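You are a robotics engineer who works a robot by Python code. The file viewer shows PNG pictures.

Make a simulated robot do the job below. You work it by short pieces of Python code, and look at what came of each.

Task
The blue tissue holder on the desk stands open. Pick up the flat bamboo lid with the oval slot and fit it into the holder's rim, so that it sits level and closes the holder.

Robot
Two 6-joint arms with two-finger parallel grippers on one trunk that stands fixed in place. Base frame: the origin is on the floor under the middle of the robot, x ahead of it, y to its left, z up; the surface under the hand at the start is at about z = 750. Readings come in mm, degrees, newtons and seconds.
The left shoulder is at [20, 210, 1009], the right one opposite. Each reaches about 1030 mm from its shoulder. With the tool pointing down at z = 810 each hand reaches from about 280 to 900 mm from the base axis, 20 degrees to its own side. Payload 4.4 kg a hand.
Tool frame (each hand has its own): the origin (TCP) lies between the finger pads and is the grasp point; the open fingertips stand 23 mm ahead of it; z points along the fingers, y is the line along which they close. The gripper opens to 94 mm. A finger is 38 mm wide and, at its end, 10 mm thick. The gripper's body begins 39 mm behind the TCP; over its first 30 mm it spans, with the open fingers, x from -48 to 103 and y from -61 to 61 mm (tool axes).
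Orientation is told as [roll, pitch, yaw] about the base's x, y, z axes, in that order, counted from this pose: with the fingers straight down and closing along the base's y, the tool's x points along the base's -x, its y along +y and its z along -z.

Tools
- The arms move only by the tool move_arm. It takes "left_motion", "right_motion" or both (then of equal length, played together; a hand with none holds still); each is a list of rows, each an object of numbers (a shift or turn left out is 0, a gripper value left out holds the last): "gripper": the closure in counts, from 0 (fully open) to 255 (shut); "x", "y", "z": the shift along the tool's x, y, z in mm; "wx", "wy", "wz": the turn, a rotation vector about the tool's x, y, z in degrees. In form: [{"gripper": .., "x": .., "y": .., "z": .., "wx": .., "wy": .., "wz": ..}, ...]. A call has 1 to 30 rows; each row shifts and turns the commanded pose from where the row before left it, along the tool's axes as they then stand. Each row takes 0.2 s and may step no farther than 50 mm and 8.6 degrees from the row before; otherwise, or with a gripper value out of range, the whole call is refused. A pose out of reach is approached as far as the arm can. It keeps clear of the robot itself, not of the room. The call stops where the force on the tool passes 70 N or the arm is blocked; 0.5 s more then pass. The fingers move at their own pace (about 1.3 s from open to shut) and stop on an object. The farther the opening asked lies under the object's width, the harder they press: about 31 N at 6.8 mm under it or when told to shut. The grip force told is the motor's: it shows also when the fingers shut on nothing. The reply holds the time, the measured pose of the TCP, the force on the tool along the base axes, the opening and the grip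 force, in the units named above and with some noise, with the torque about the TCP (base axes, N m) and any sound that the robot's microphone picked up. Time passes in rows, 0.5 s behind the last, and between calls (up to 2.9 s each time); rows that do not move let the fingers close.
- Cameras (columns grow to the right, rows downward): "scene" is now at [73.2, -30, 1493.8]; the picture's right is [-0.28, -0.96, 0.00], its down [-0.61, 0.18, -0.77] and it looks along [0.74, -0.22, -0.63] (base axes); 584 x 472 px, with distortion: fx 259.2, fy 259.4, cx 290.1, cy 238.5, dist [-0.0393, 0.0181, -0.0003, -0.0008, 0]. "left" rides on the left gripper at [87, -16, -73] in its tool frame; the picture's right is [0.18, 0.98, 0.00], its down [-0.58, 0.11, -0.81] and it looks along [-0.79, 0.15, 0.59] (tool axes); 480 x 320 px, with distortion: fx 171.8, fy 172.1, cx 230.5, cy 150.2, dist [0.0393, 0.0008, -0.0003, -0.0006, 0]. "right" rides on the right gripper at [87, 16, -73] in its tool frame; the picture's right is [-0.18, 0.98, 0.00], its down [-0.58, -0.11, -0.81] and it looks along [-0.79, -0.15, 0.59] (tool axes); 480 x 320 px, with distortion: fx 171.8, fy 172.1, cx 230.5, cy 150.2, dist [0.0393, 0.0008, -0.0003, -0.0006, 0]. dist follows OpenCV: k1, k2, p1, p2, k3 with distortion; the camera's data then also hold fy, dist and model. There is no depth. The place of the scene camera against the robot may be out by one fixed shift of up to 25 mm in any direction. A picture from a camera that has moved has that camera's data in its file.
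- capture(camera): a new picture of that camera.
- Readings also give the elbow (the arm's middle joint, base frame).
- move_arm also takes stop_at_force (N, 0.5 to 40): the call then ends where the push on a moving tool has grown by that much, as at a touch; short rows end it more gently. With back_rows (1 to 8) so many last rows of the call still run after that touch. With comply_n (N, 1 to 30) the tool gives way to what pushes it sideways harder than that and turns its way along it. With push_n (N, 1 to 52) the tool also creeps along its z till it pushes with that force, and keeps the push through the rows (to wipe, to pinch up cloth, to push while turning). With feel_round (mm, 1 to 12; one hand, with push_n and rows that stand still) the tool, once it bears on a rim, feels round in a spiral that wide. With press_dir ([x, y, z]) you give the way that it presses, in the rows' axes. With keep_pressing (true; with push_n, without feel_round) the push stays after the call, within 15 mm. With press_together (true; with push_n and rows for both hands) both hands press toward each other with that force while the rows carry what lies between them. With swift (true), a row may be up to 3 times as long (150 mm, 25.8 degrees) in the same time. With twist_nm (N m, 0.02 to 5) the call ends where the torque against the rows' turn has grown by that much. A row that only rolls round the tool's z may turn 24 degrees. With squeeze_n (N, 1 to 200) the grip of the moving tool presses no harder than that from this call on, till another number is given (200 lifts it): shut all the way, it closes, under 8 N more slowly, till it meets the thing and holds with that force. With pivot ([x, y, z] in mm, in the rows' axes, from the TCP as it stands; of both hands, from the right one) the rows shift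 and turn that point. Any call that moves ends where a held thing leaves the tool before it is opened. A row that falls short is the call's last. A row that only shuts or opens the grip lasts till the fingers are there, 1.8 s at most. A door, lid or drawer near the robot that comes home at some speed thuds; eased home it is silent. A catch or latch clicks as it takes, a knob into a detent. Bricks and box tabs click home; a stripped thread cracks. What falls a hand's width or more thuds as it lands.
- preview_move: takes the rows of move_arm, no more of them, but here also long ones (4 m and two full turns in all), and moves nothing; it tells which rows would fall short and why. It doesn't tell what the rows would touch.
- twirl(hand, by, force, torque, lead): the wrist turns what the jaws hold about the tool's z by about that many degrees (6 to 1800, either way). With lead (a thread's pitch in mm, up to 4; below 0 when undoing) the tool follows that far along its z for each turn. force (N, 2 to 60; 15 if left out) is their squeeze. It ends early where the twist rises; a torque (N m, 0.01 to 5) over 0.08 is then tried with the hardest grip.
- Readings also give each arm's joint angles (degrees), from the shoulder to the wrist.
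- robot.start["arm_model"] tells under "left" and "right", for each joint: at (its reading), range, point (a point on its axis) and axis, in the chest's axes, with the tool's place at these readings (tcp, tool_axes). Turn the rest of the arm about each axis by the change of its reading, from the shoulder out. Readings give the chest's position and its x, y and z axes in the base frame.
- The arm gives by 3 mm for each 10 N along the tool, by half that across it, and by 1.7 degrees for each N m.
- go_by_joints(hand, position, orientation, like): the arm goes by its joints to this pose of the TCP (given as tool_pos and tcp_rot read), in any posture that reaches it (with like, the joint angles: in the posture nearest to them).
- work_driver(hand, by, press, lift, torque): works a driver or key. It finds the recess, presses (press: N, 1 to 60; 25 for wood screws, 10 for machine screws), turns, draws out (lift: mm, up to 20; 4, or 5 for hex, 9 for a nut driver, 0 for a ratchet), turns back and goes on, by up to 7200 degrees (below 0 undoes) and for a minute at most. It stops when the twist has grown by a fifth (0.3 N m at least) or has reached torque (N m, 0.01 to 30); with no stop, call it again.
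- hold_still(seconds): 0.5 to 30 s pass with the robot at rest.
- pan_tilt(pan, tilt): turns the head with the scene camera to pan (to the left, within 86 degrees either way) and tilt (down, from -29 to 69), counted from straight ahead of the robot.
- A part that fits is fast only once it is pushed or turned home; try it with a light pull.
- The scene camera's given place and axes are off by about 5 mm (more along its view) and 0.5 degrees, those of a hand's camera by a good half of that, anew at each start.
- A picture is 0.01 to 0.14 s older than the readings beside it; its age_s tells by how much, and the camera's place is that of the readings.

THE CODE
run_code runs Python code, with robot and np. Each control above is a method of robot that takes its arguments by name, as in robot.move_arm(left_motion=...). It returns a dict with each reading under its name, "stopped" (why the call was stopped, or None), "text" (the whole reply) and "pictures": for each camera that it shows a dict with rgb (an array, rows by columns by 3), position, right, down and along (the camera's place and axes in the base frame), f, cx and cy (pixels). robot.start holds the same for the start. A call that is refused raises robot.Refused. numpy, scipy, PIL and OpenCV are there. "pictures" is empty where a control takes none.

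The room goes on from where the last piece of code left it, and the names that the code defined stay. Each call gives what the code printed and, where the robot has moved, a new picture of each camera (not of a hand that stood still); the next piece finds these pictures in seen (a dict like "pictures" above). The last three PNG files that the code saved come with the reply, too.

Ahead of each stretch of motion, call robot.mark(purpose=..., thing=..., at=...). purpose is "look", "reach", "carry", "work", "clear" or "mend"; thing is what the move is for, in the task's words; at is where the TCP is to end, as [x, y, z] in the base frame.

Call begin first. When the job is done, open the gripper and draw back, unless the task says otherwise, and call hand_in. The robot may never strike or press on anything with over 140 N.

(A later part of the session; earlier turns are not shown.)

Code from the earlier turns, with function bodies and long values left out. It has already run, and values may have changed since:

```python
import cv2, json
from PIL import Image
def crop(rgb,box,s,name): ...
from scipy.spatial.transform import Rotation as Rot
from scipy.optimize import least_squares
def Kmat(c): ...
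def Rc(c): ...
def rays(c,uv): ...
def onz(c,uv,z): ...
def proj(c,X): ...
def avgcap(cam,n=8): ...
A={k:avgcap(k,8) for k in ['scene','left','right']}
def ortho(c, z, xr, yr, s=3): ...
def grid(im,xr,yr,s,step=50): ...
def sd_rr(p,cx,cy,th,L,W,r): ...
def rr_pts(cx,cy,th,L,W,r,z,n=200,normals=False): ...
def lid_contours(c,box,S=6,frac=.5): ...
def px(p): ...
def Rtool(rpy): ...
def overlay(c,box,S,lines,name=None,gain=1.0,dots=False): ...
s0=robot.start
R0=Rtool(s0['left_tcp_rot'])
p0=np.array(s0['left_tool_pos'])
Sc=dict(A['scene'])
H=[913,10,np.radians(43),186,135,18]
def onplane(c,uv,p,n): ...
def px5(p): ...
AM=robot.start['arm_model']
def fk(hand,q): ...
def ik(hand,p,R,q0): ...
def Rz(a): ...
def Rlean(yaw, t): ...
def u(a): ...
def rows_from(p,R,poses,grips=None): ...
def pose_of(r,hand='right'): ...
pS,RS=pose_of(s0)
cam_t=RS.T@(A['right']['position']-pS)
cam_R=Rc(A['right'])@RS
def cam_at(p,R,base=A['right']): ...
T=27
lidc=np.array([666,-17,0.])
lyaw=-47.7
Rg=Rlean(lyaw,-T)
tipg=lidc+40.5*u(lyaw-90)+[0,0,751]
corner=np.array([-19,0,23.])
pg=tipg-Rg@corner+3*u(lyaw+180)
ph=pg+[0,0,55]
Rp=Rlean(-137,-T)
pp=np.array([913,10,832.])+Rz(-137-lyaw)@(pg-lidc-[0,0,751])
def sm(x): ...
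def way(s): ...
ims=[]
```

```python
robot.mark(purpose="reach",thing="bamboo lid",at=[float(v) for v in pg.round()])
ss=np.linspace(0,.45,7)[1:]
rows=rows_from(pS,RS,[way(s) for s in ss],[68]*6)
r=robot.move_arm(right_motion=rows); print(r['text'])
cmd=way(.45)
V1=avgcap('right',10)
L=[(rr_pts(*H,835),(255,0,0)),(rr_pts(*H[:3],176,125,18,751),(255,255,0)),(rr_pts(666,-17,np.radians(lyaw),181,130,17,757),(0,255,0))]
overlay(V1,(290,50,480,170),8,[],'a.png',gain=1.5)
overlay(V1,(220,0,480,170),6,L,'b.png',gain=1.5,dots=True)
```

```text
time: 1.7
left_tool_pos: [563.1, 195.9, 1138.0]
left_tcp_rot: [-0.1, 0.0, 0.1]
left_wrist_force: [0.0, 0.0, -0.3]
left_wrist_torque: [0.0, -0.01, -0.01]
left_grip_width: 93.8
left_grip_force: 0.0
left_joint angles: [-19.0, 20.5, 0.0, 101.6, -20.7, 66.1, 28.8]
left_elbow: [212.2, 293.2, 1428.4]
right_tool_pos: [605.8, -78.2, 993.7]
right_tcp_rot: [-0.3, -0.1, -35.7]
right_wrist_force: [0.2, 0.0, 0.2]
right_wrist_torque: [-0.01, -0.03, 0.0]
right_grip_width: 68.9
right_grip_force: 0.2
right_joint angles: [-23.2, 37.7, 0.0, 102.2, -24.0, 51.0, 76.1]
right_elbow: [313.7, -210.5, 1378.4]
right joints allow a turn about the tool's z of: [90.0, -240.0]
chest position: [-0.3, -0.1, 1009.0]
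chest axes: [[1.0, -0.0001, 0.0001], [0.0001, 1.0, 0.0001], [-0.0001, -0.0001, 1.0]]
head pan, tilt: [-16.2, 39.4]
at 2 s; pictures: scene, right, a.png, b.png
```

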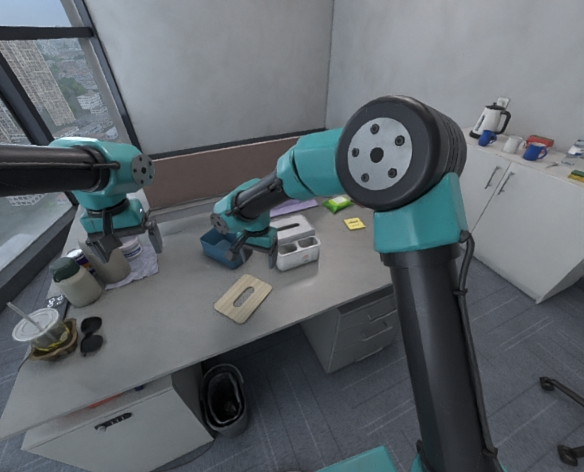

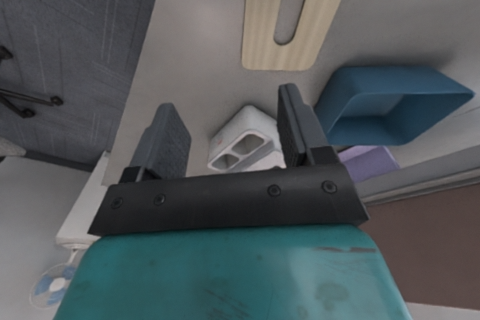

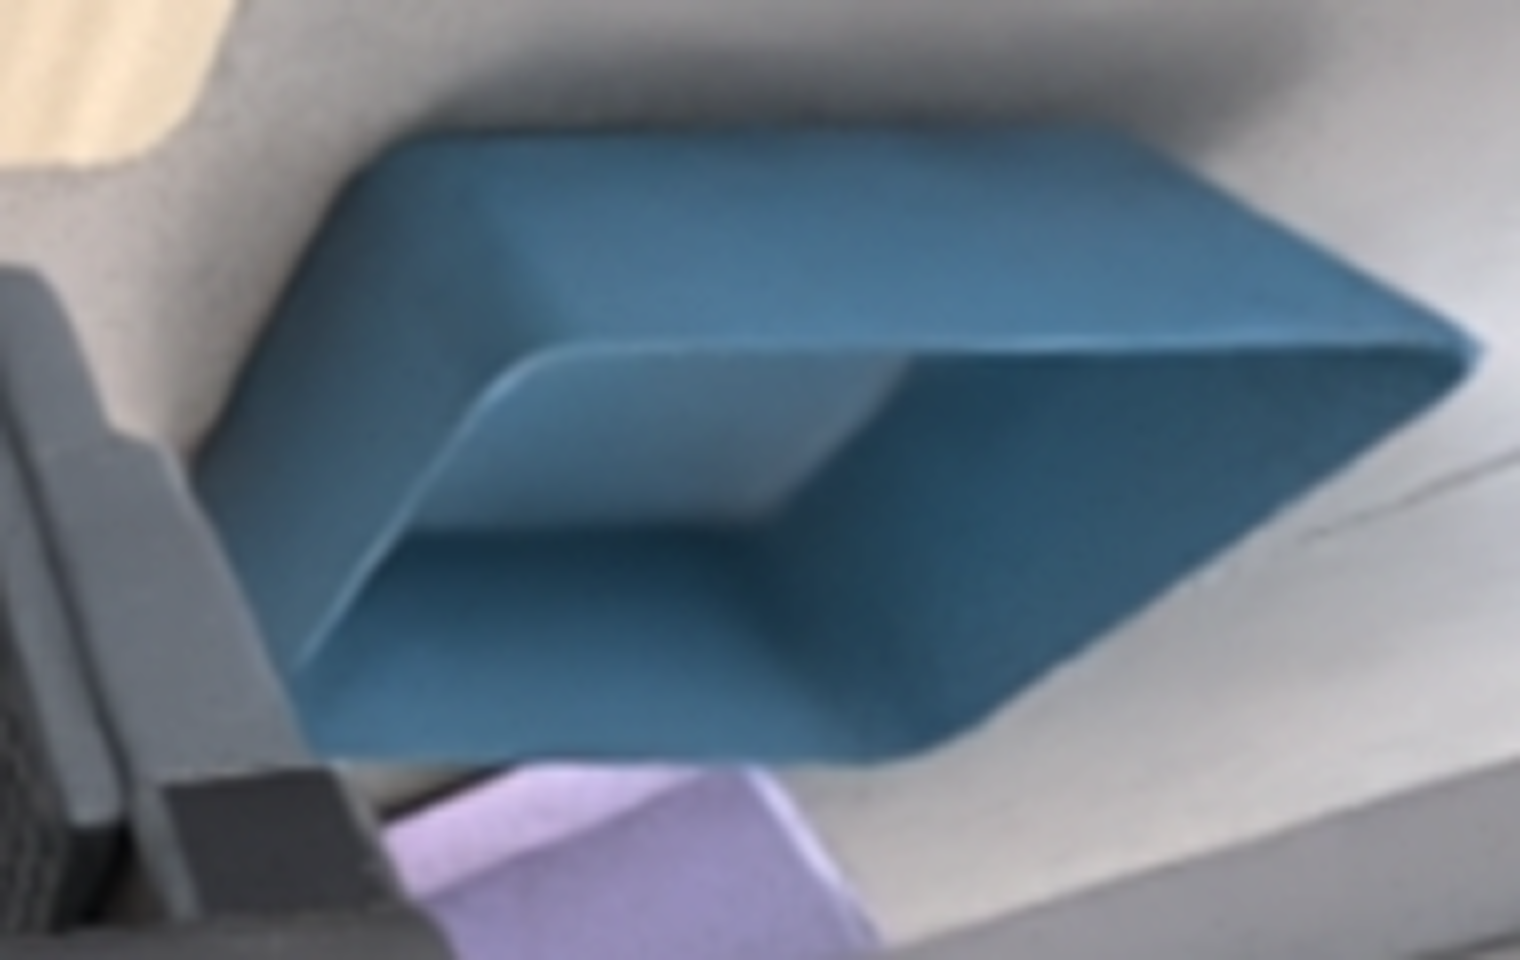

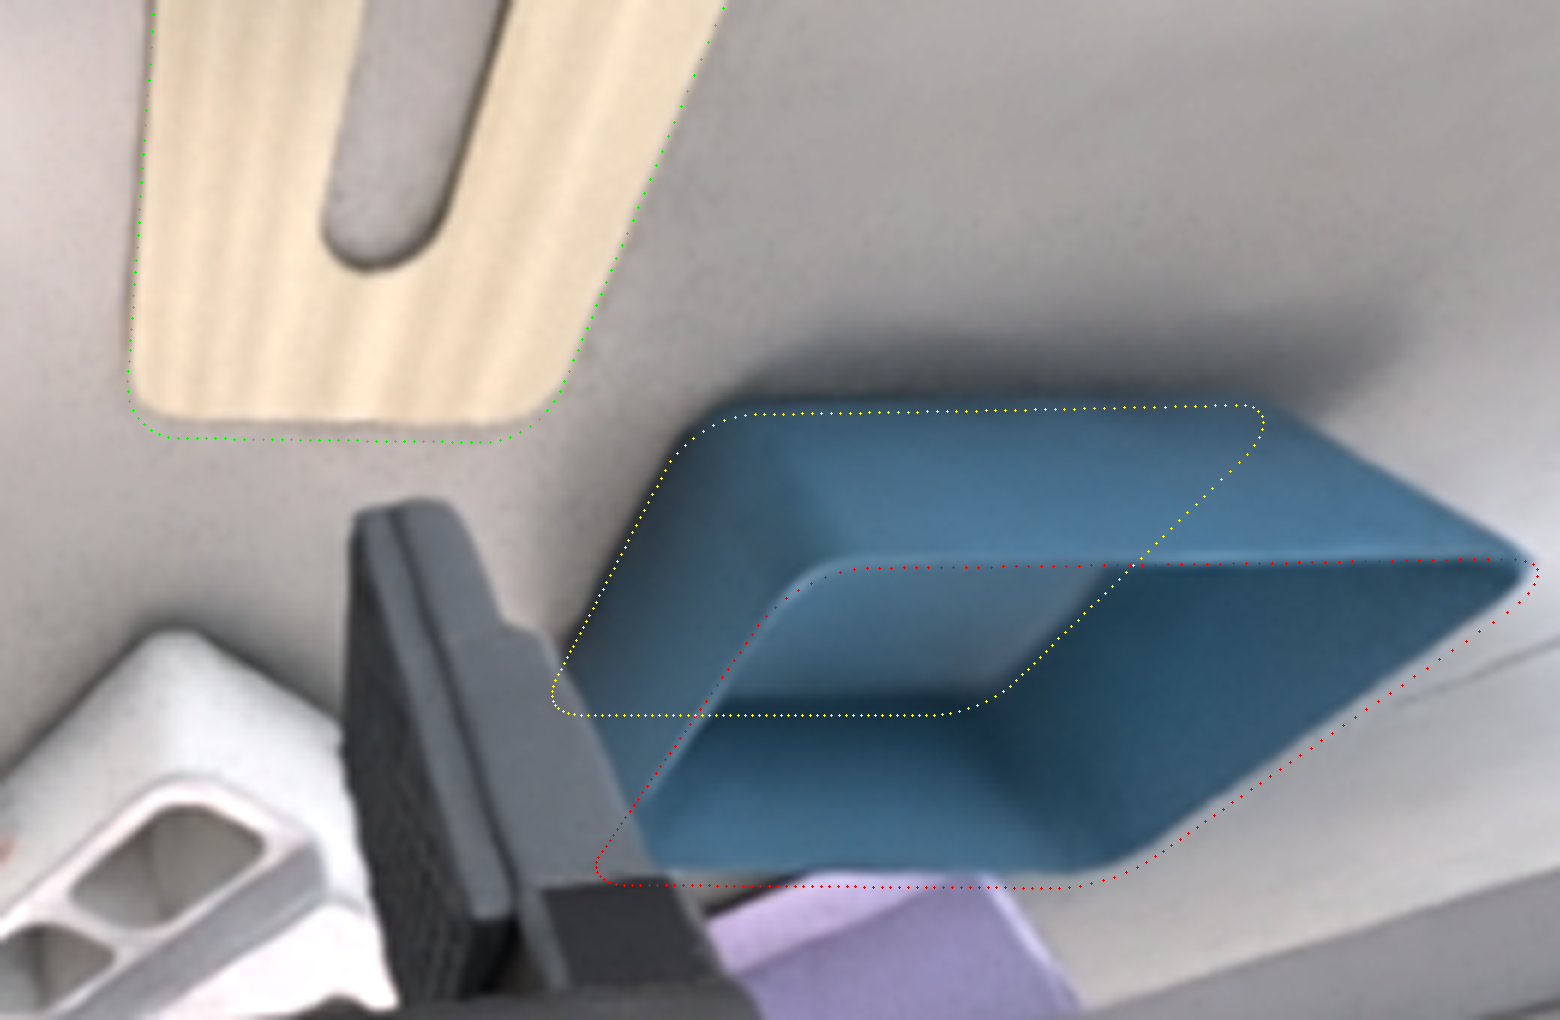

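```python
V1['pose']=pose_of(r); A['right']['pose']=(pS,RS)
ss=np.linspace(.45,1,8)[1:]
rows=rows_from(*cmd,[way(s) for s in ss])
r=robot.move_arm(right_motion=rows); print(r['text'])
cmd=way(1.)
print(cmd[0])
V2=avgcap('right',10); V2['pose']=pose_of(r)
SV2=avgcap('scene',6)
overlay(V2,(150,0,480,240),5,L,'a.png',gain=1.3,dots=True)
```

```text
time: 3.6
left_tool_pos: [563.2, 196.1, 1137.9]
left_tcp_rot: [-0.1, 0.0, 0.1]
left_wrist_force: [0.6, 0.5, 0.2]
left_wrist_torque: [0.03, 0.07, 0.0]
left_grip_width: 93.8
left_grip_force: 0.1
left_joint angles: [-19.0, 20.5, 0.0, 101.6, -20.7, 66.1, 28.8]
left_elbow: [212.2, 293.2, 1428.4]
right_tool_pos: [632.5, -37.2, 834.5]
right_tcp_rot: [-0.2, 27.0, -48.1]
right_wrist_force: [0.0, -0.2, 0.3]
right_wrist_torque: [-0.03, 0.0, 0.0]
right_grip_width: 68.9
right_grip_force: 0.0
right_joint angles: [-14.5, 57.4, 0.0, 84.7, 6.1, 55.2, 61.4]
right_elbow: [421.0, -186.6, 1249.2]
right joints allow a turn about the tool's z of: [110.0, -230.0]
chest position: [-0.2, -0.0, 1009.0]
chest axes: [[1.0, 0.0, 0.0], [0.0, 1.0, 0.0], [0.0, 0.0, 1.0]]
head pan, tilt: [-16.2, 39.4]
[629.65984045 -37.2398733  835.11896955]
at 4 s; pictures: scene, right, a.png
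```

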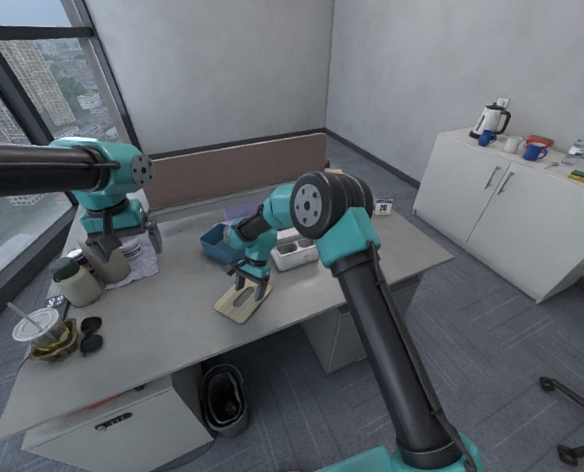

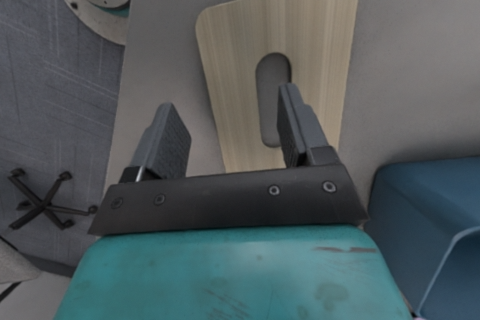

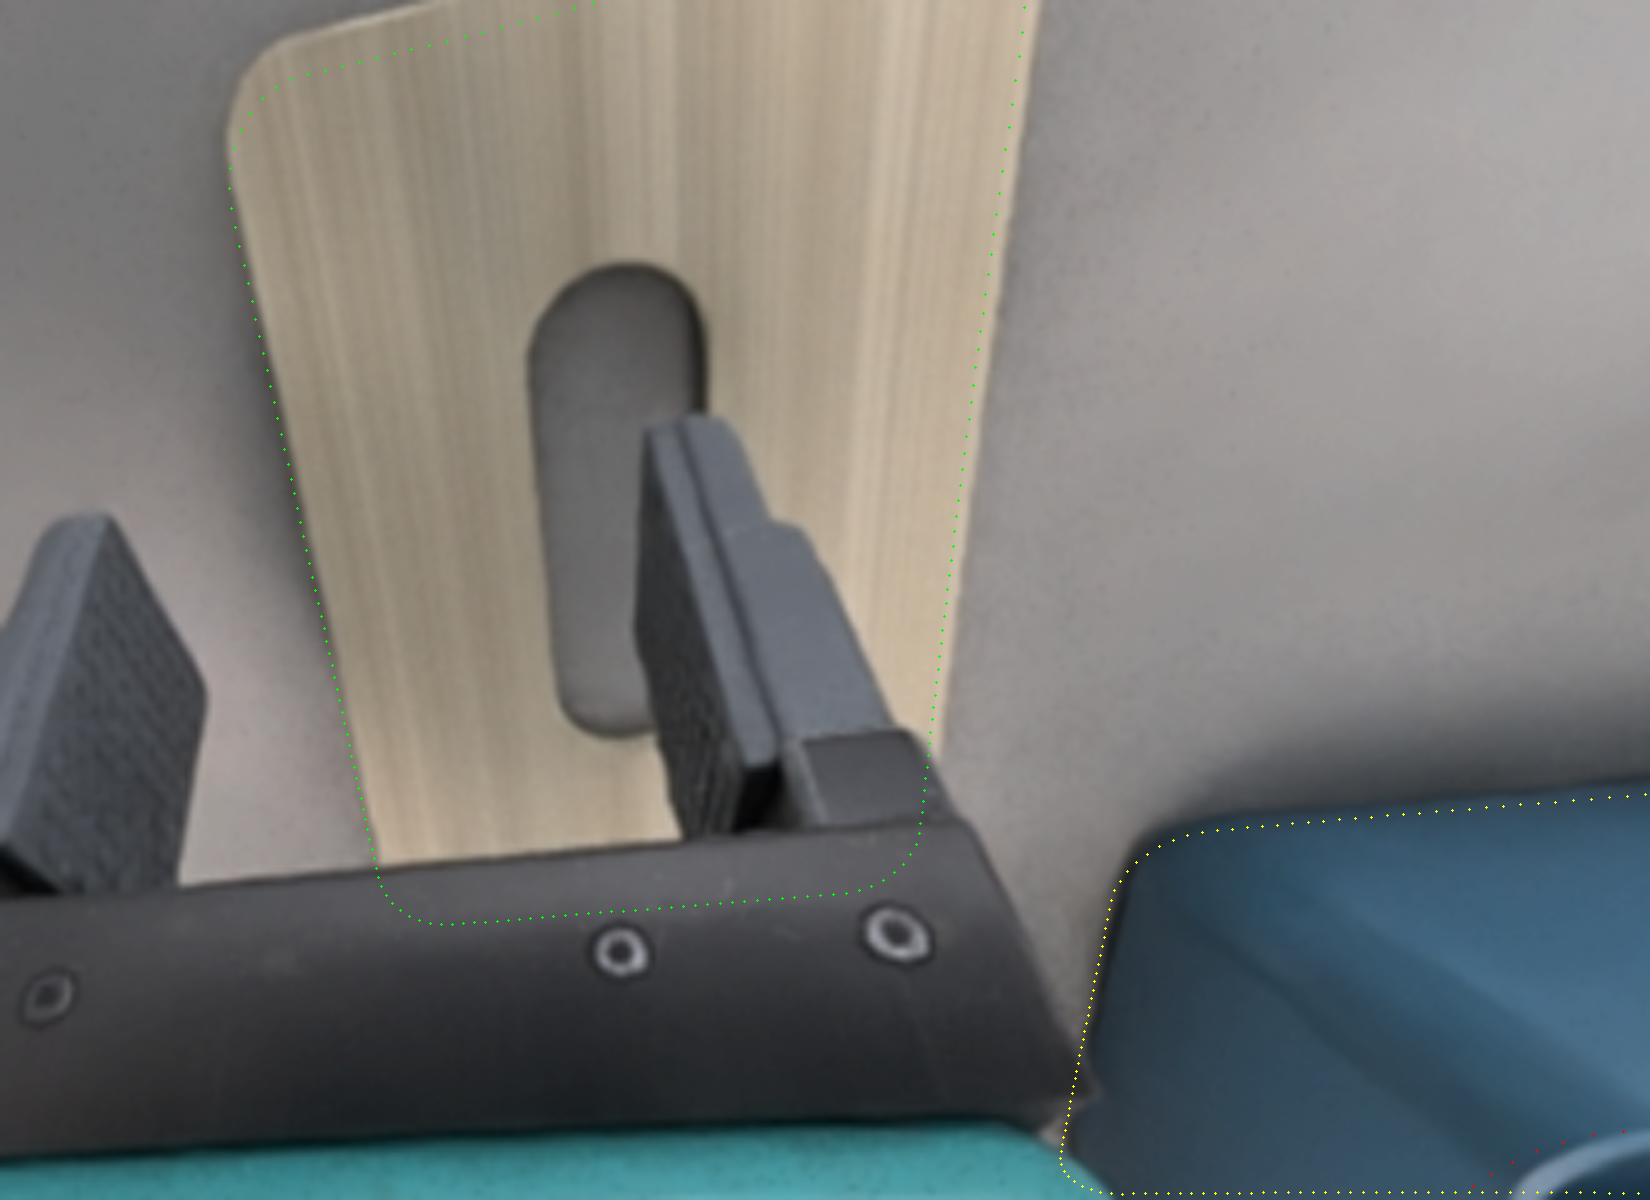

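```python
from scipy.ndimage import map_coordinates, gaussian_filter1d
for V in (A['right'],V1,V2):
    p,R=V['pose']; print((R.T@(V['position']-p)).round(2), Rot.from_matrix((Rc(V)@R).T@cam_R).as_rotvec(degrees=True).round(2))
def sample(c,uv):
    return np.stack([map_coordinates(c['rgbf'][...,k],[uv[...,1],uv[...,0]],order=3,mode='nearest') for k in range(3)],-1)
def edges(c,X,N,chan,sign,rng=4,mask=None,minc=2.0):
    uv=proj(c,X); 
    Tn=np.cross([0,0,1.],N) if not isinstance(N,tuple) else N[1]
    N=N if not isinstance(N,tuple) else N[0]
    t=proj(c,X+Tn*.5)-uv; t/=np.linalg.norm(t,axis=1,keepdims=True)
    n=np.c_[t[:,1],-t[:,0]]; n*=np.sign(((proj(c,X+N*.5)-uv)*n).sum(1))[:,None]
    s=np.arange(-rng,rng+.01,.1)
    h,w=c['rgb'].shape[:2]
    ok=(uv[:,0]>2)&(uv[:,0]<w-3)&(uv[:,1]>2)&(uv[:,1]<h-3)&(((X-c['position'])@Rc(c)[2])>10)
    pr=0
    for o in (-1,0,1): pr=pr+sample(c,uv[:,None,:]+s[None,:,None]*n[:,None,:]+o*t[:,None,:])@np.array(chan)/3
    if sign in (1,-1): g=sign*gaussian_filter1d(pr,3,axis=1,order=1,mode='nearest')*10
    else: g=-gaussian_filter1d(pr,5,axis=1,order=2,mode='nearest')*100
    i=g.argmax(1); ok&=(i>3)&(i<len(s)-4)&(g.max(1)>minc)
    e=uv+s[i][:,None]*n
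    ok&=(e[:,0]>1.5)&(e[:,0]<w-2.5)&(e[:,1]>1.5)&(e[:,1]<h-2.5)
    if mask is not None:
        ii=np.clip(np.round(e).astype(int),0,[w-1,h-1]); ok&=~mask[ii[:,1],ii[:,0]]
    return e[ok]
def polymask(polys,shape=(320,480),dil=3):
    m=np.zeros(shape,np.uint8)
    for p in polys: cv2.fillPoly(m,[np.array(p,np.int32)],1)
    return cv2.dilate(m,np.ones((2*dil+1,2*dil+1),np.uint8))>0
body=[[110,183],[345,164],[369,218],[380,235],[425,319],[45,319],[87,232]]
m69=polymask([body,[[278,85],[294,82],[304,103],[312,106],[330,145],[338,165],[286,168],[276,125]],[[160,104],[172,102],[192,138],[186,178],[115,183],[135,150]]])
m94=polymask([body,[[299,82],[316,78],[336,101],[366,142],[378,162],[308,168],[293,124]],[[143,106],[154,105],[178,140],[167,180],[92,190],[115,150]]])
mL=polymask([[[143,85],[155,89],[163,130],[150,182],[76,175],[112,118]],[[296,113],[310,115],[352,198],[285,192],[277,144]]])
def show_pts(c,box,S,sets,name=None,gain=1.3):
    x0,y0,x1,y1=box
    im=overlay(c,box,S,[],gain=gain)
    for e,col in sets:
        for q in (e-[x0,y0]+.5)*S-.5: cv2.circle(im,(int(round(q[0])),int(round(q[1]))),1,col,-1)
    if name: Image.fromarray(im).save(name)
    return im
views={'R0':A['right'],'R1':V1,'R2':V2,'L0':A['left'],'S':Sc}
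masks={'R0':m94,'R1':m69,'R2':m69,'L0':mL,'S':None}
init={'R0':(663.5,-16.3),'R1':(663,-14),'R2':(663.5,-14),'L0':(669.5,-18),'S':(667,-17)}
lum=[.6,.5,-.1]
obs={}
for k,c in views.items():
    X,N=rr_pts(*init[k],np.radians(lyaw),181,130,17,756,160,True)
    obs[k,'lid']=edges(c,X,N,lum,-1,5 if k=='R2' else 3,masks[k],5)
    X,N=rr_pts(*init[k],np.radians(lyaw),97,33,16,756,70,True)
    obs[k,'slot']=edges(c,X,N,lum,1,5 if k=='R2' else 2.5,masks[k],5)
i1=show_pts(V2,(180,0,380,190),5,[(obs['R2',a],(255,0,0)) for a in('lid','slot')])
i2=show_pts(V1,(230,0,350,95),5,[(obs['R1',a],(255,0,0)) for a in('lid','slot')])
i3=show_pts(A['right'],(255,0,375,95),5,[(obs['R0',a],(255,0,0)) for a in('lid','slot')])
Image.fromarray(np.hstack([i1,np.vstack([i2,i3])])).save('a.png')
for k in ('R0','R1','R2','L0'):
  for z in (752,758):
    o=onz(views[k],obs[k,'lid'],z); s=onz(views[k],obs[k,'slot'],z)
    def f(p): return np.r_[sd_rr(o,*p[:6]),sd_rr(s,*p[:3],p[6],p[7],p[7]/2),.05*(p[3]-181)]
    rr=least_squares(f,[666,-17,-.83,181,130,17,97,33],loss='soft_l1',f_scale=.4); a=rr.x.copy(); a[2]=np.degrees(a[2]); print(k,z,a.round(1),np.median(abs(rr.fun)).round(2))
```

```text
[ 85.93  16.1  -74.05] [0. 0. 0.]
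[ 87.91  18.11 -74.05] [-0.17  0.14  0.22]
[ 86.99  16.49 -74.25] [-0.14  0.07 -0.21]
R0 752 [665.2 -14.7 -47.8 181.4 130.6  16.1  99.1  33.4] 0.17
R0 758 [662.3 -16.7 -47.8 178.8 128.7  15.9  97.7  32.9] 0.17
R1 752 [664.6 -13.5 -47.8 181.  131.4  17.2  97.6  34.3] 0.22
R1 758 [661.2 -12.2 -47.8 181.  128.9  16.8  99.2  33.7] 0.21
R2 752 [664.5 -11.9 -47.6 184.8 134.3  17.2  99.5  34.9] 0.08
R2 758 [662.9 -11.3 -47.6 178.9 130.   16.6  96.3  33.8] 0.08
L0 752 [671.2 -19.5 -47.6 183.5 131.3  17.7 100.3  34.2] 0.23
L0 758 [668.7 -16.9 -47.6 181.1 129.5  17.5  98.9  33.7] 0.22
at 4 s; pictures: a.png
```

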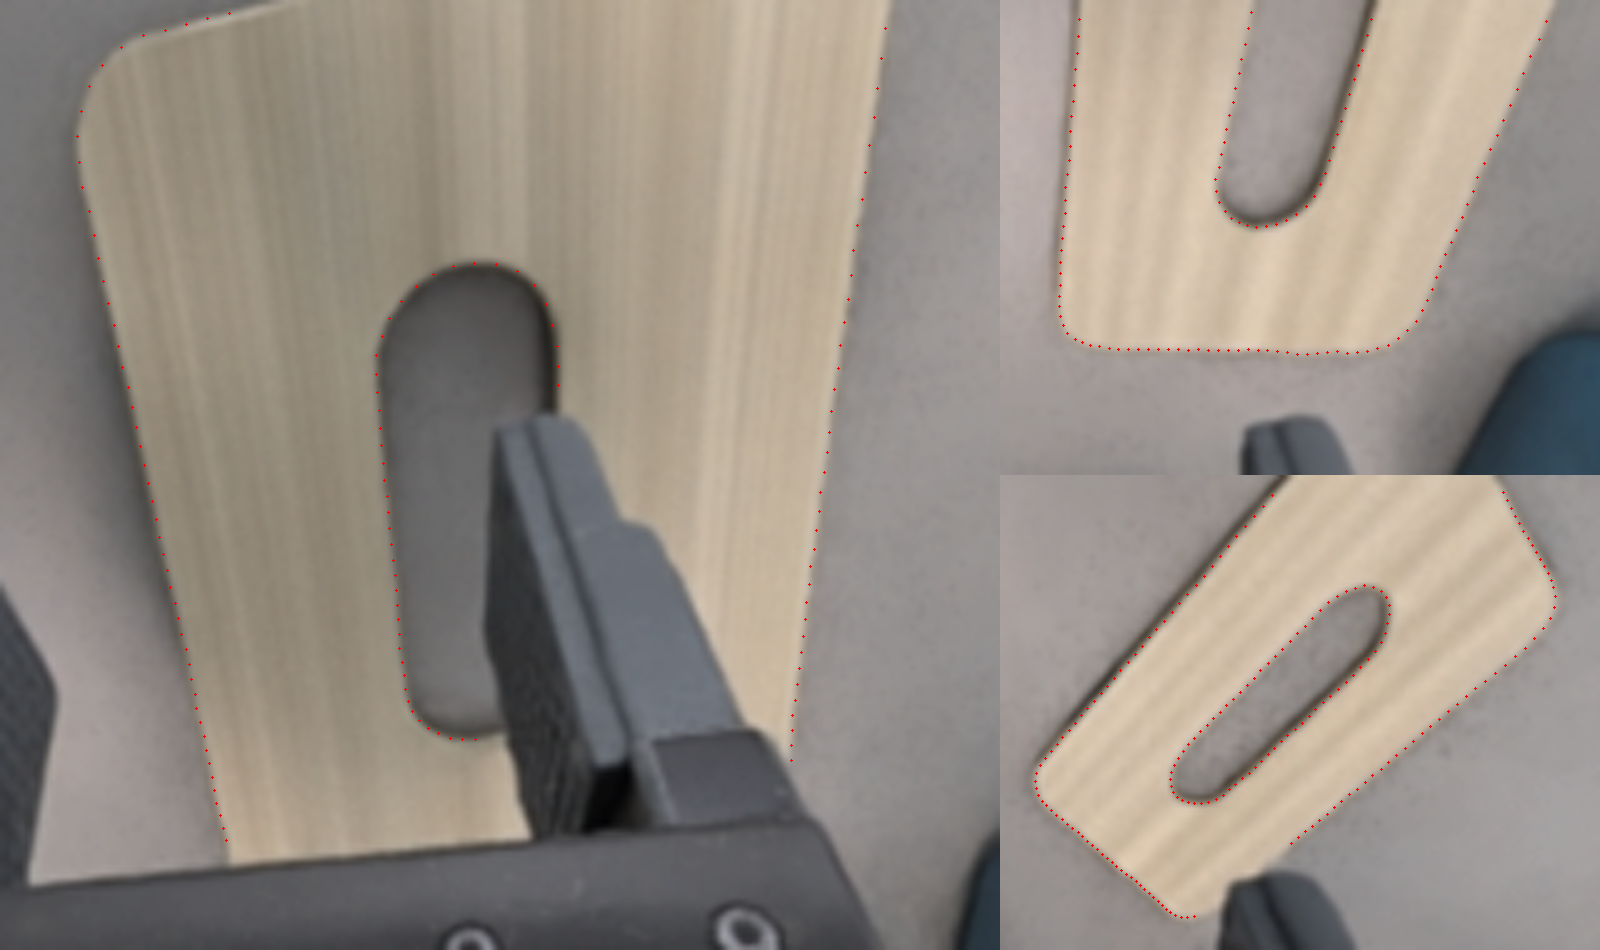

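```python
for i in range(3):
    q=robot.capture(camera='right'); print(q['text'][:600]); c=q['pictures']['right']; print(c['position'],c['along'],c['right'])
print(q.keys())
for rr_ in (s0,r):
    pp_,RR_,_=fk('right',rr_['right_joint angles']); print(pp_.round(1),rr_['right_tool_pos'],Rot.from_matrix(RR_@pose_of(rr_)[1].T).as_rotvec(degrees=True).round(2))
```

```text
taken
[615.7   6.6 940.1] [ 0.1834 -0.423  -0.8874] [ 0.8383  0.5388 -0.0836]
taken
[615.7   6.6 940.1] [ 0.1834 -0.423  -0.8874] [ 0.8383  0.5388 -0.0836]
taken
[615.7   6.6 940.1] [ 0.1834 -0.423  -0.8874] [ 0.8383  0.5388 -0.0836]
dict_keys(['stopped', 'text', 'taken', 'pictures'])
[ 544.7 -170.3 1098.1] [543.9, -170.1, 1098.2] [-0.01 -0.04  0.04]
[632.1 -37.7 834.6] [632.5, -37.2, 834.5] [ 0.1  -0.    0.07]
at 4 s; pictures: none, as the robot has not moved
```

```python
print(r['pictures'].keys())
for k in r['pictures']: print(k,r['pictures'][k]['position'],r['pictures'][k]['along'])
print(seen['right']['position'])
# rim edges in R1
def px8(p): return (np.array(p,float)+.5)/8-.5+[290,50]
pts=px8([[310,660],[400,530],[480,408],[560,350],[800,347],[1100,347],[1400,340],[1484,352],[1440,402],[1200,572],[1000,715],[920,756],[800,767],[550,760],[350,762]])
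for z in (825,830,835,840):
    o=onz(V1,pts,z)
    rr=least_squares(lambda p:sd_rr(o,*p),[910,12,.73,181,130,17],loss='soft_l1',f_scale=.5); a=rr.x.copy(); a[2]=np.degrees(a[2]); print(z,a.round(1),np.abs(rr.fun).mean().round(2))
    if z==835: H1=rr.x
blue=[-1,0,1.]
X,N=rr_pts(*H1,835,200,True)
tocam=((V1['position']-X)*N).sum(1)>0
obs['R1','rim']=edges(V1,X[~tocam],N[~tocam],[1,.3,-.3],1,2.5,m69,3)
obs['R1','mid']=edges(V1,X[tocam],N[tocam],[.33,.33,.33],0,2,m69,1.5)
i1=show_pts(V1,(290,50,480,170),8,[(obs['R1','rim'],(255,0,0)),(obs['R1','mid'],(255,255,0))],'a.png')
X,N=rr_pts(912,11,H1[2],181,130,17,835,120,True)
tocam=((Sc['position']-X)*N).sum(1)>0
obs['S','rim']=edges(Sc,X[~tocam],N[~tocam],[1,.3,-.3],1,2.5,None,3)
obs['S','mid']=edges(Sc,X[tocam],N[tocam],[.33,.33,.33],0,1.5,None,1.5)
show_pts(Sc,(190,212,265,277),12,[(obs['S','rim'],(255,0,0)),(obs['S','mid'],(255,255,0))],'b.png')
overlay(V2,(360,140,480,320),6,[(rr_pts(*H1,835),(255,0,0))],'c.png',gain=1.6,dots=True)
```

```text
dict_keys([])
[615.7   6.6 940.1]
825 [ 924.5   14.  -137.1  185.5  133.6   14.3] 0.65
830 [916.7  13.5  42.9 181.6 130.9  14. ] 0.64
835 [908.9  12.9  42.9 177.8 128.1  13.7] 0.63
840 [901.   12.4  42.9 174.  125.4  13.4] 0.61
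at 4 s; pictures: a.png, b.png, c.png
```

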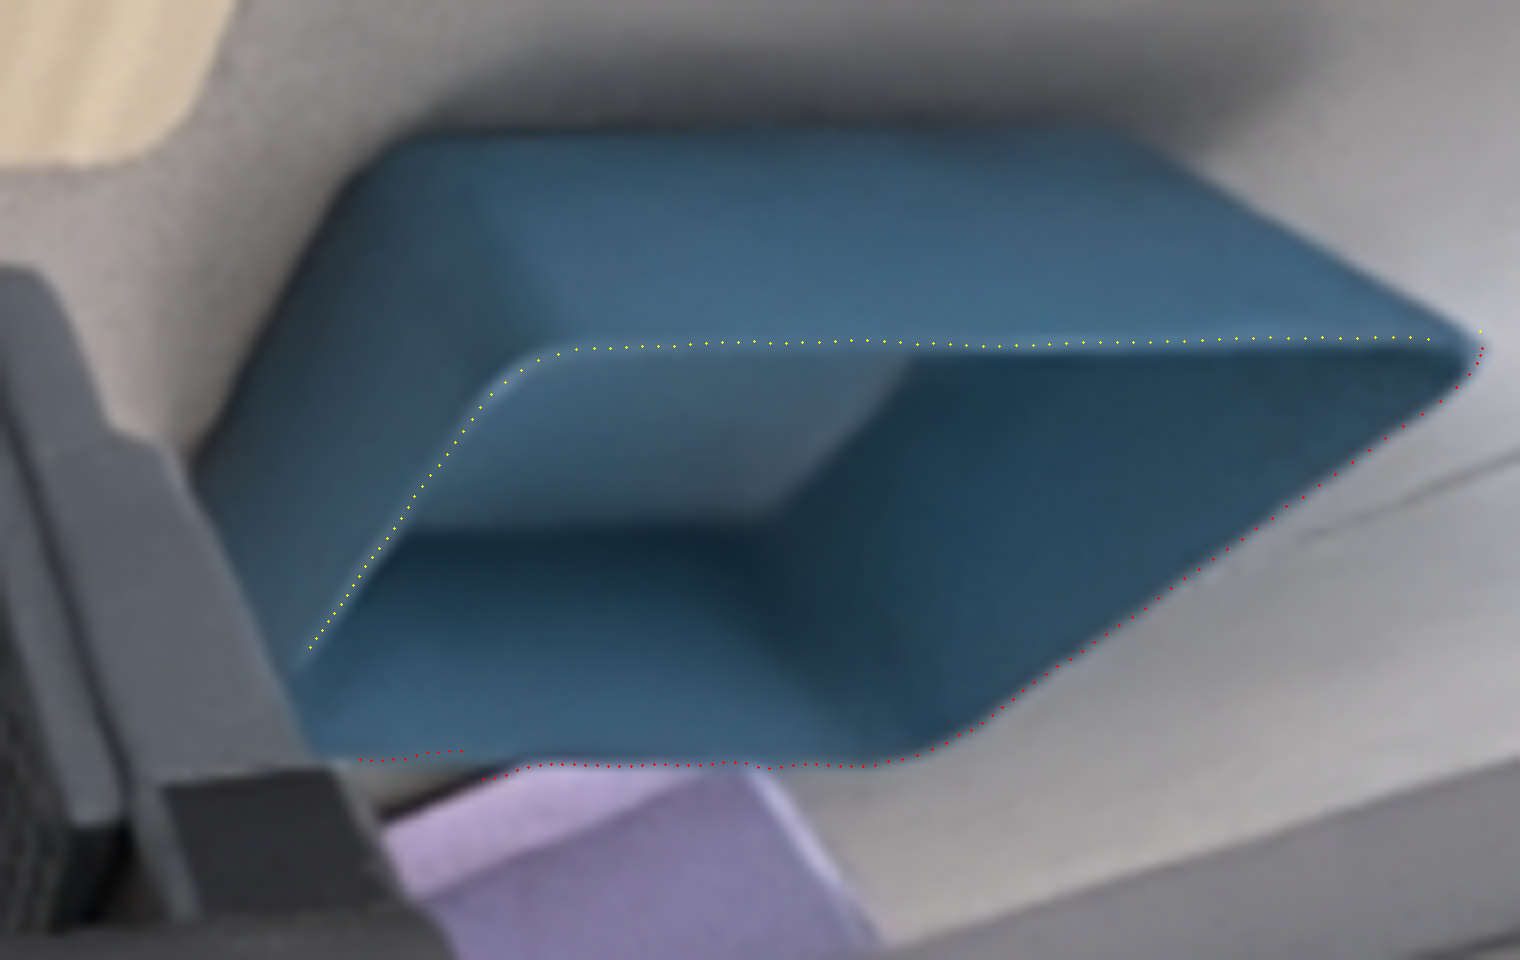

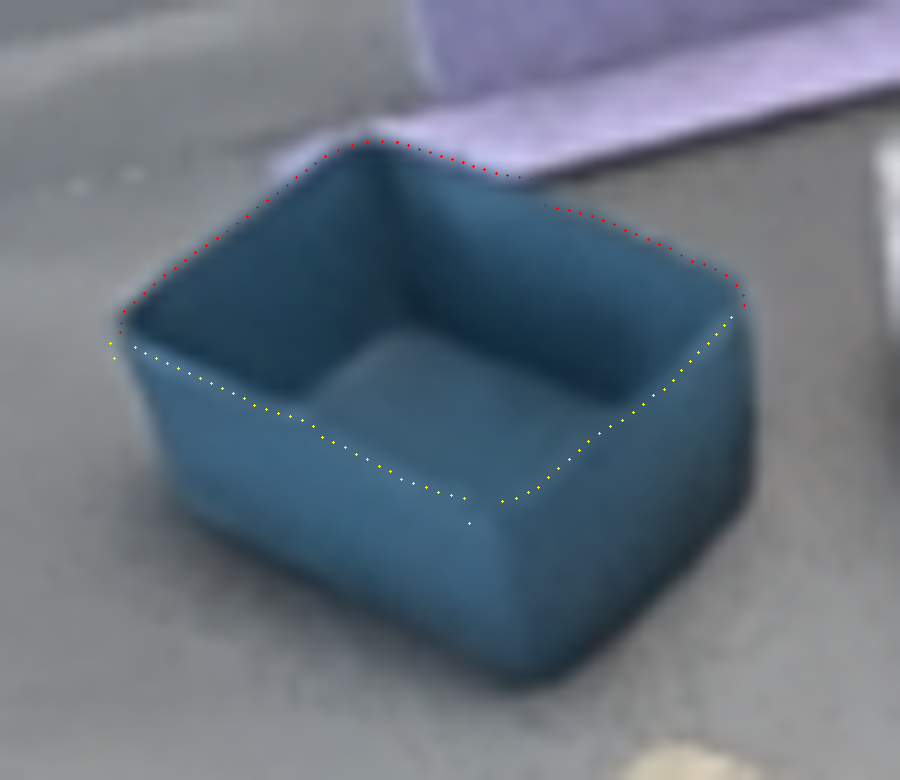

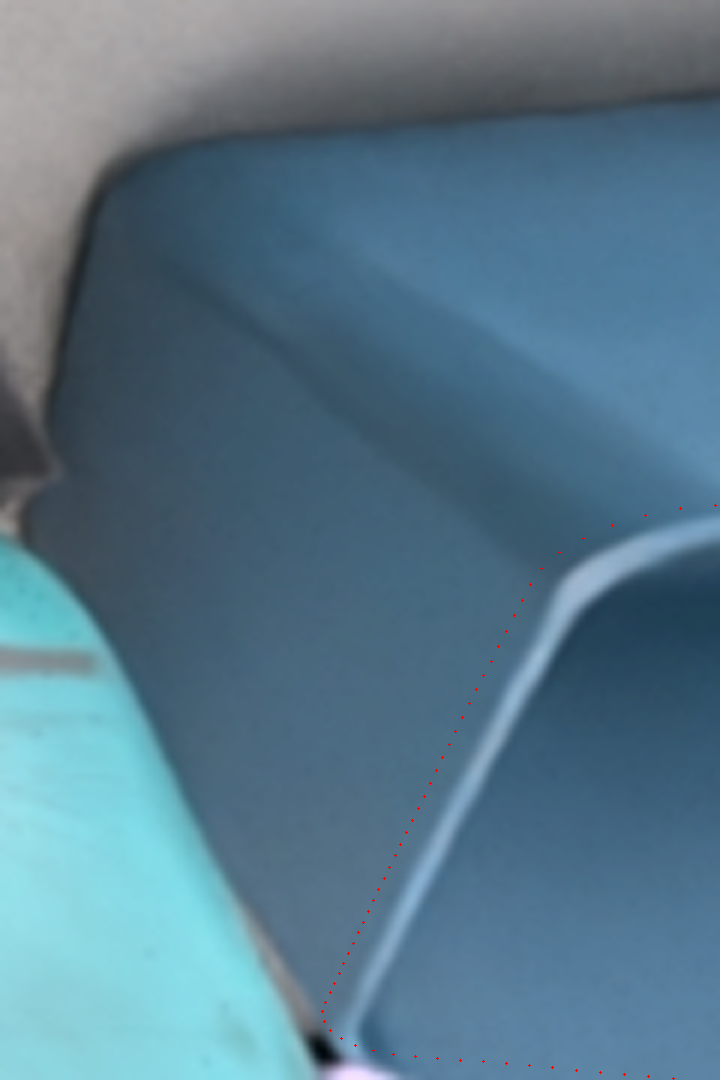

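```python
def px6(p): return (np.array(p,float)+.5)/6-.5+[360,140]
def ridge_poly(c,poly,rng=2.5,step=2.):
    poly=np.array(poly,float); out=[]
    s=np.arange(-rng,rng+.01,.1)
    for a,b in zip(poly[:-1],poly[1:]):
        Ln=np.linalg.norm(b-a); t=(b-a)/Ln; n=np.array([t[1],-t[0]])
        for d in np.arange(0,Ln,step):
            q=a+t*d
            pr=sample(c,q+s[:,None]*n).mean(-1)
            g=-gaussian_filter1d(pr,8,order=2,mode='nearest'); i=g.argmax()
            if 3<i<len(s)-4: out.append(q+s[i]*n)
    return np.array(out)
obs['R2','mid']=ridge_poly(V2,px6([[362,1005],[470,790],[565,605],[625,556],[705,528]]),4)
def corr(c,d):
    # correction in the camera's own axes
    M=Rc(c); c2=dict(c); c2['position']=np.array(c['position'])+M.T@d[:3]
    M2=Rot.from_rotvec(np.radians(d[3:6])).as_matrix()@M
    c2['right'],c2['down'],c2['along']=M2; return c2
def sdpx(c,e,z,par):
    d=sd_rr(onz(c,e,z),*par)
    gx=sd_rr(onz(c,e+[.3,0],z),*par)-d; gy=sd_rr(onz(c,e+[0,.3],z),*par)-d
    return d/(np.hypot(gx,gy)/.3+1e-6)
views['S']=A['scene']
def unpack(x):
    return dict(R=x[0:6],L=x[6:12],S=x[12:18],lid=x[18:24],lz=x[24],slot=x[25:27],hol=x[27:33],hz=x[33],wall=x[34],pv=x[35:53].reshape(3,6))
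def camk(k,P):
    d=P[k[0]].copy()
    if k[0]=='R': d=d+P['pv'][int(k[1])]
    return corr(views[k],d)
def resid(x,detail=False):
    P=unpack(x); out={}
    for (k,w),e in obs.items():
        if len(e)==0: continue
        c=camk(k,P); l=P['lid']; h=P['hol']
        if w=='lid': d=sdpx(c,e,P['lz'],l)
        elif w=='slot': d=sdpx(c,e,P['lz'],[*l[:3],*P['slot'],P['slot'][1]/2])
        elif w=='rim': d=sdpx(c,e,P['hz'],h)
        else: d=sdpx(c,e,P['hz'],[*h[:3],h[3]-P['wall'],h[4]-P['wall'],h[5]-P['wall']/2])
        out[k,w]=d/.25/np.sqrt(max(1,len(e)/12))
        if detail: print(k,w,len(e),np.median(d).round(2),np.median(abs(d)).round(2))
    pri=np.r_[P['R']/[2,2,2,.25,.25,.25],P['L']/[2,2,2,.25,.25,.25],P['S']/[15,15,15,.4,.4,.4],(P['wall']-2.5)/.5,(P['pv']/[.4,.4,.4,.05,.05,.05]).ravel()]
    return np.r_[np.concatenate(list(out.values())),pri]
x0=np.r_[np.zeros(12),Rc(A['scene'])@[-7,17,0],0,0,0,664,-14,np.radians(lyaw),180,130,17,756,98,33.5,912,13,np.radians(43),180,130,15,833,2.5,np.zeros(18)]
sol=least_squares(resid,x0,loss='soft_l1',f_scale=1.5,x_scale='jac')
P=unpack(sol.x); resid(sol.x,True)
sd=unpack(np.sqrt(np.diag(np.linalg.inv(sol.jac.T@sol.jac))))
for k in P: print(k,np.round(P[k],2),np.round(sd[k],2) if k!='pv' else '')
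print(np.degrees(P['lid'][2]),np.degrees(P['hol'][2]))
```

```text
R0 lid 117 -0.01 0.09
R0 slot 70 -0.04 0.12
R1 lid 83 -0.02 0.12
R1 slot 39 0.07 0.1
R2 lid 86 0.04 0.09
R2 slot 45 -0.02 0.11
L0 lid 109 -0.05 0.13
L0 slot 70 0.05 0.13
S lid 160 0.04 0.07
S slot 70 0.01 0.1
R1 rim 91 -0.03 0.09
R1 mid 83 -0.03 0.12
S rim 60 0.07 0.14
S mid 57 0.13 0.27
R2 mid 54 0.01 0.19
R [ 1.84  3.75  1.1   0.07 -0.07 -0.04] [1.34 1.38 1.1  0.11 0.15 0.15]
L [ 0.41  0.65 -0.57 -0.05 -0.12 -0.24] [1.52 1.62 1.52 0.19 0.18 0.21]
S [-10.47  -1.86   4.02   0.66   0.39  -0.38] [4.72 5.79 3.22 0.32 0.27 0.21]
lid [666.98 -14.11  -0.83 179.55 129.71  16.92] [1.06 1.11 0.   0.51 0.41 0.56]
lz 758.86 1.53
slot [97.16 33.66] [0.36 0.17]
hol [9.0657e+02 1.1520e+01 7.4000e-01 1.7761e+02 1.2924e+02 1.6710e+01] [2.12 1.25 0.   0.99 0.78 0.85]
hz 841.14 1.61
wall 2.29 0.52
pv [[ 0.04 -0.08  0.   -0.01 -0.01  0.  ]
 [ 0.17  0.05 -0.14  0.03 -0.03  0.01]
 [-0.15  0.13  0.18 -0.01  0.04 -0.02]] 
-47.57826642341799 42.658276353874925
at 4 s; pictures: none, as the robot has not moved
```

```python
cR2=camk('R2',P); l=P['lid']
LL=[(rr_pts(*l[:3],*P['slot'],P['slot'][1]/2-.01,z,120),col) for z,col in ((P['lz'],(255,0,0)),(P['lz']-4,(0,255,0)),(P['lz']-8,(0,128,255)))]
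i1=overlay(cR2,(250,45,300,155),9,LL,gain=1.5,dots=True); i2=overlay(cR2,(250,45,300,155),9,[],gain=1.5)
Image.fromarray(np.hstack([i1,i2])).save('a.png')
LL=[(rr_pts(*l,z,160),col) for z,col in ((P['lz'],(255,0,0)),(P['lz']-4,(0,255,0)),(P['lz']-8,(0,128,255)))]
i1=overlay(camk('L0',P),(130,0,185,55),14,LL,gain=1.5,dots=True); i2=overlay(camk('R0',P),(257,15,312,70),14,LL,gain=1.5,dots=True)
Image.fromarray(np.hstack([i1,i2])).save('b.png')
h=P['hol']
LL=[(rr_pts(*h,P['hz'],200),(255,0,0)),(rr_pts(*h,750,200),(255,255,0))]
overlay(camk('R1',P),(290,50,480,170),7,LL,'c.png',gain=1.5,dots=True)
# pad tips as seen by the corrected camera
for pts,y in (([[645,428],[635,640]],34.45),([[108,517],[207,693]],-34.45)):
    uv=(np.array(pts)+.5)/5-.5+[150,0]
    R=Rc(V2).T@cam_R; p=V2['position']-R@np.array([87,16,-73])
    X=onplane(cR2,uv,p+R[:,1]*y,R[:,1]); print(((X-p)@R).round(1))
print(p,Rot.from_matrix(R@np.diag([-1,1,-1.])).as_euler('xyz',degrees=True))
```

```text
[[ 17.6  34.5  18.4]
 [-19.8  34.4  18.4]]
[[ 18.6 -34.5  16.3]
 [-16.7 -34.5  15.7]]
[633.55816096 -36.90072598 835.49229031] [ 4.68390994e-02  2.70716795e+01 -4.78655575e+01]
at 4 s; pictures: a.png, b.png, c.png
```

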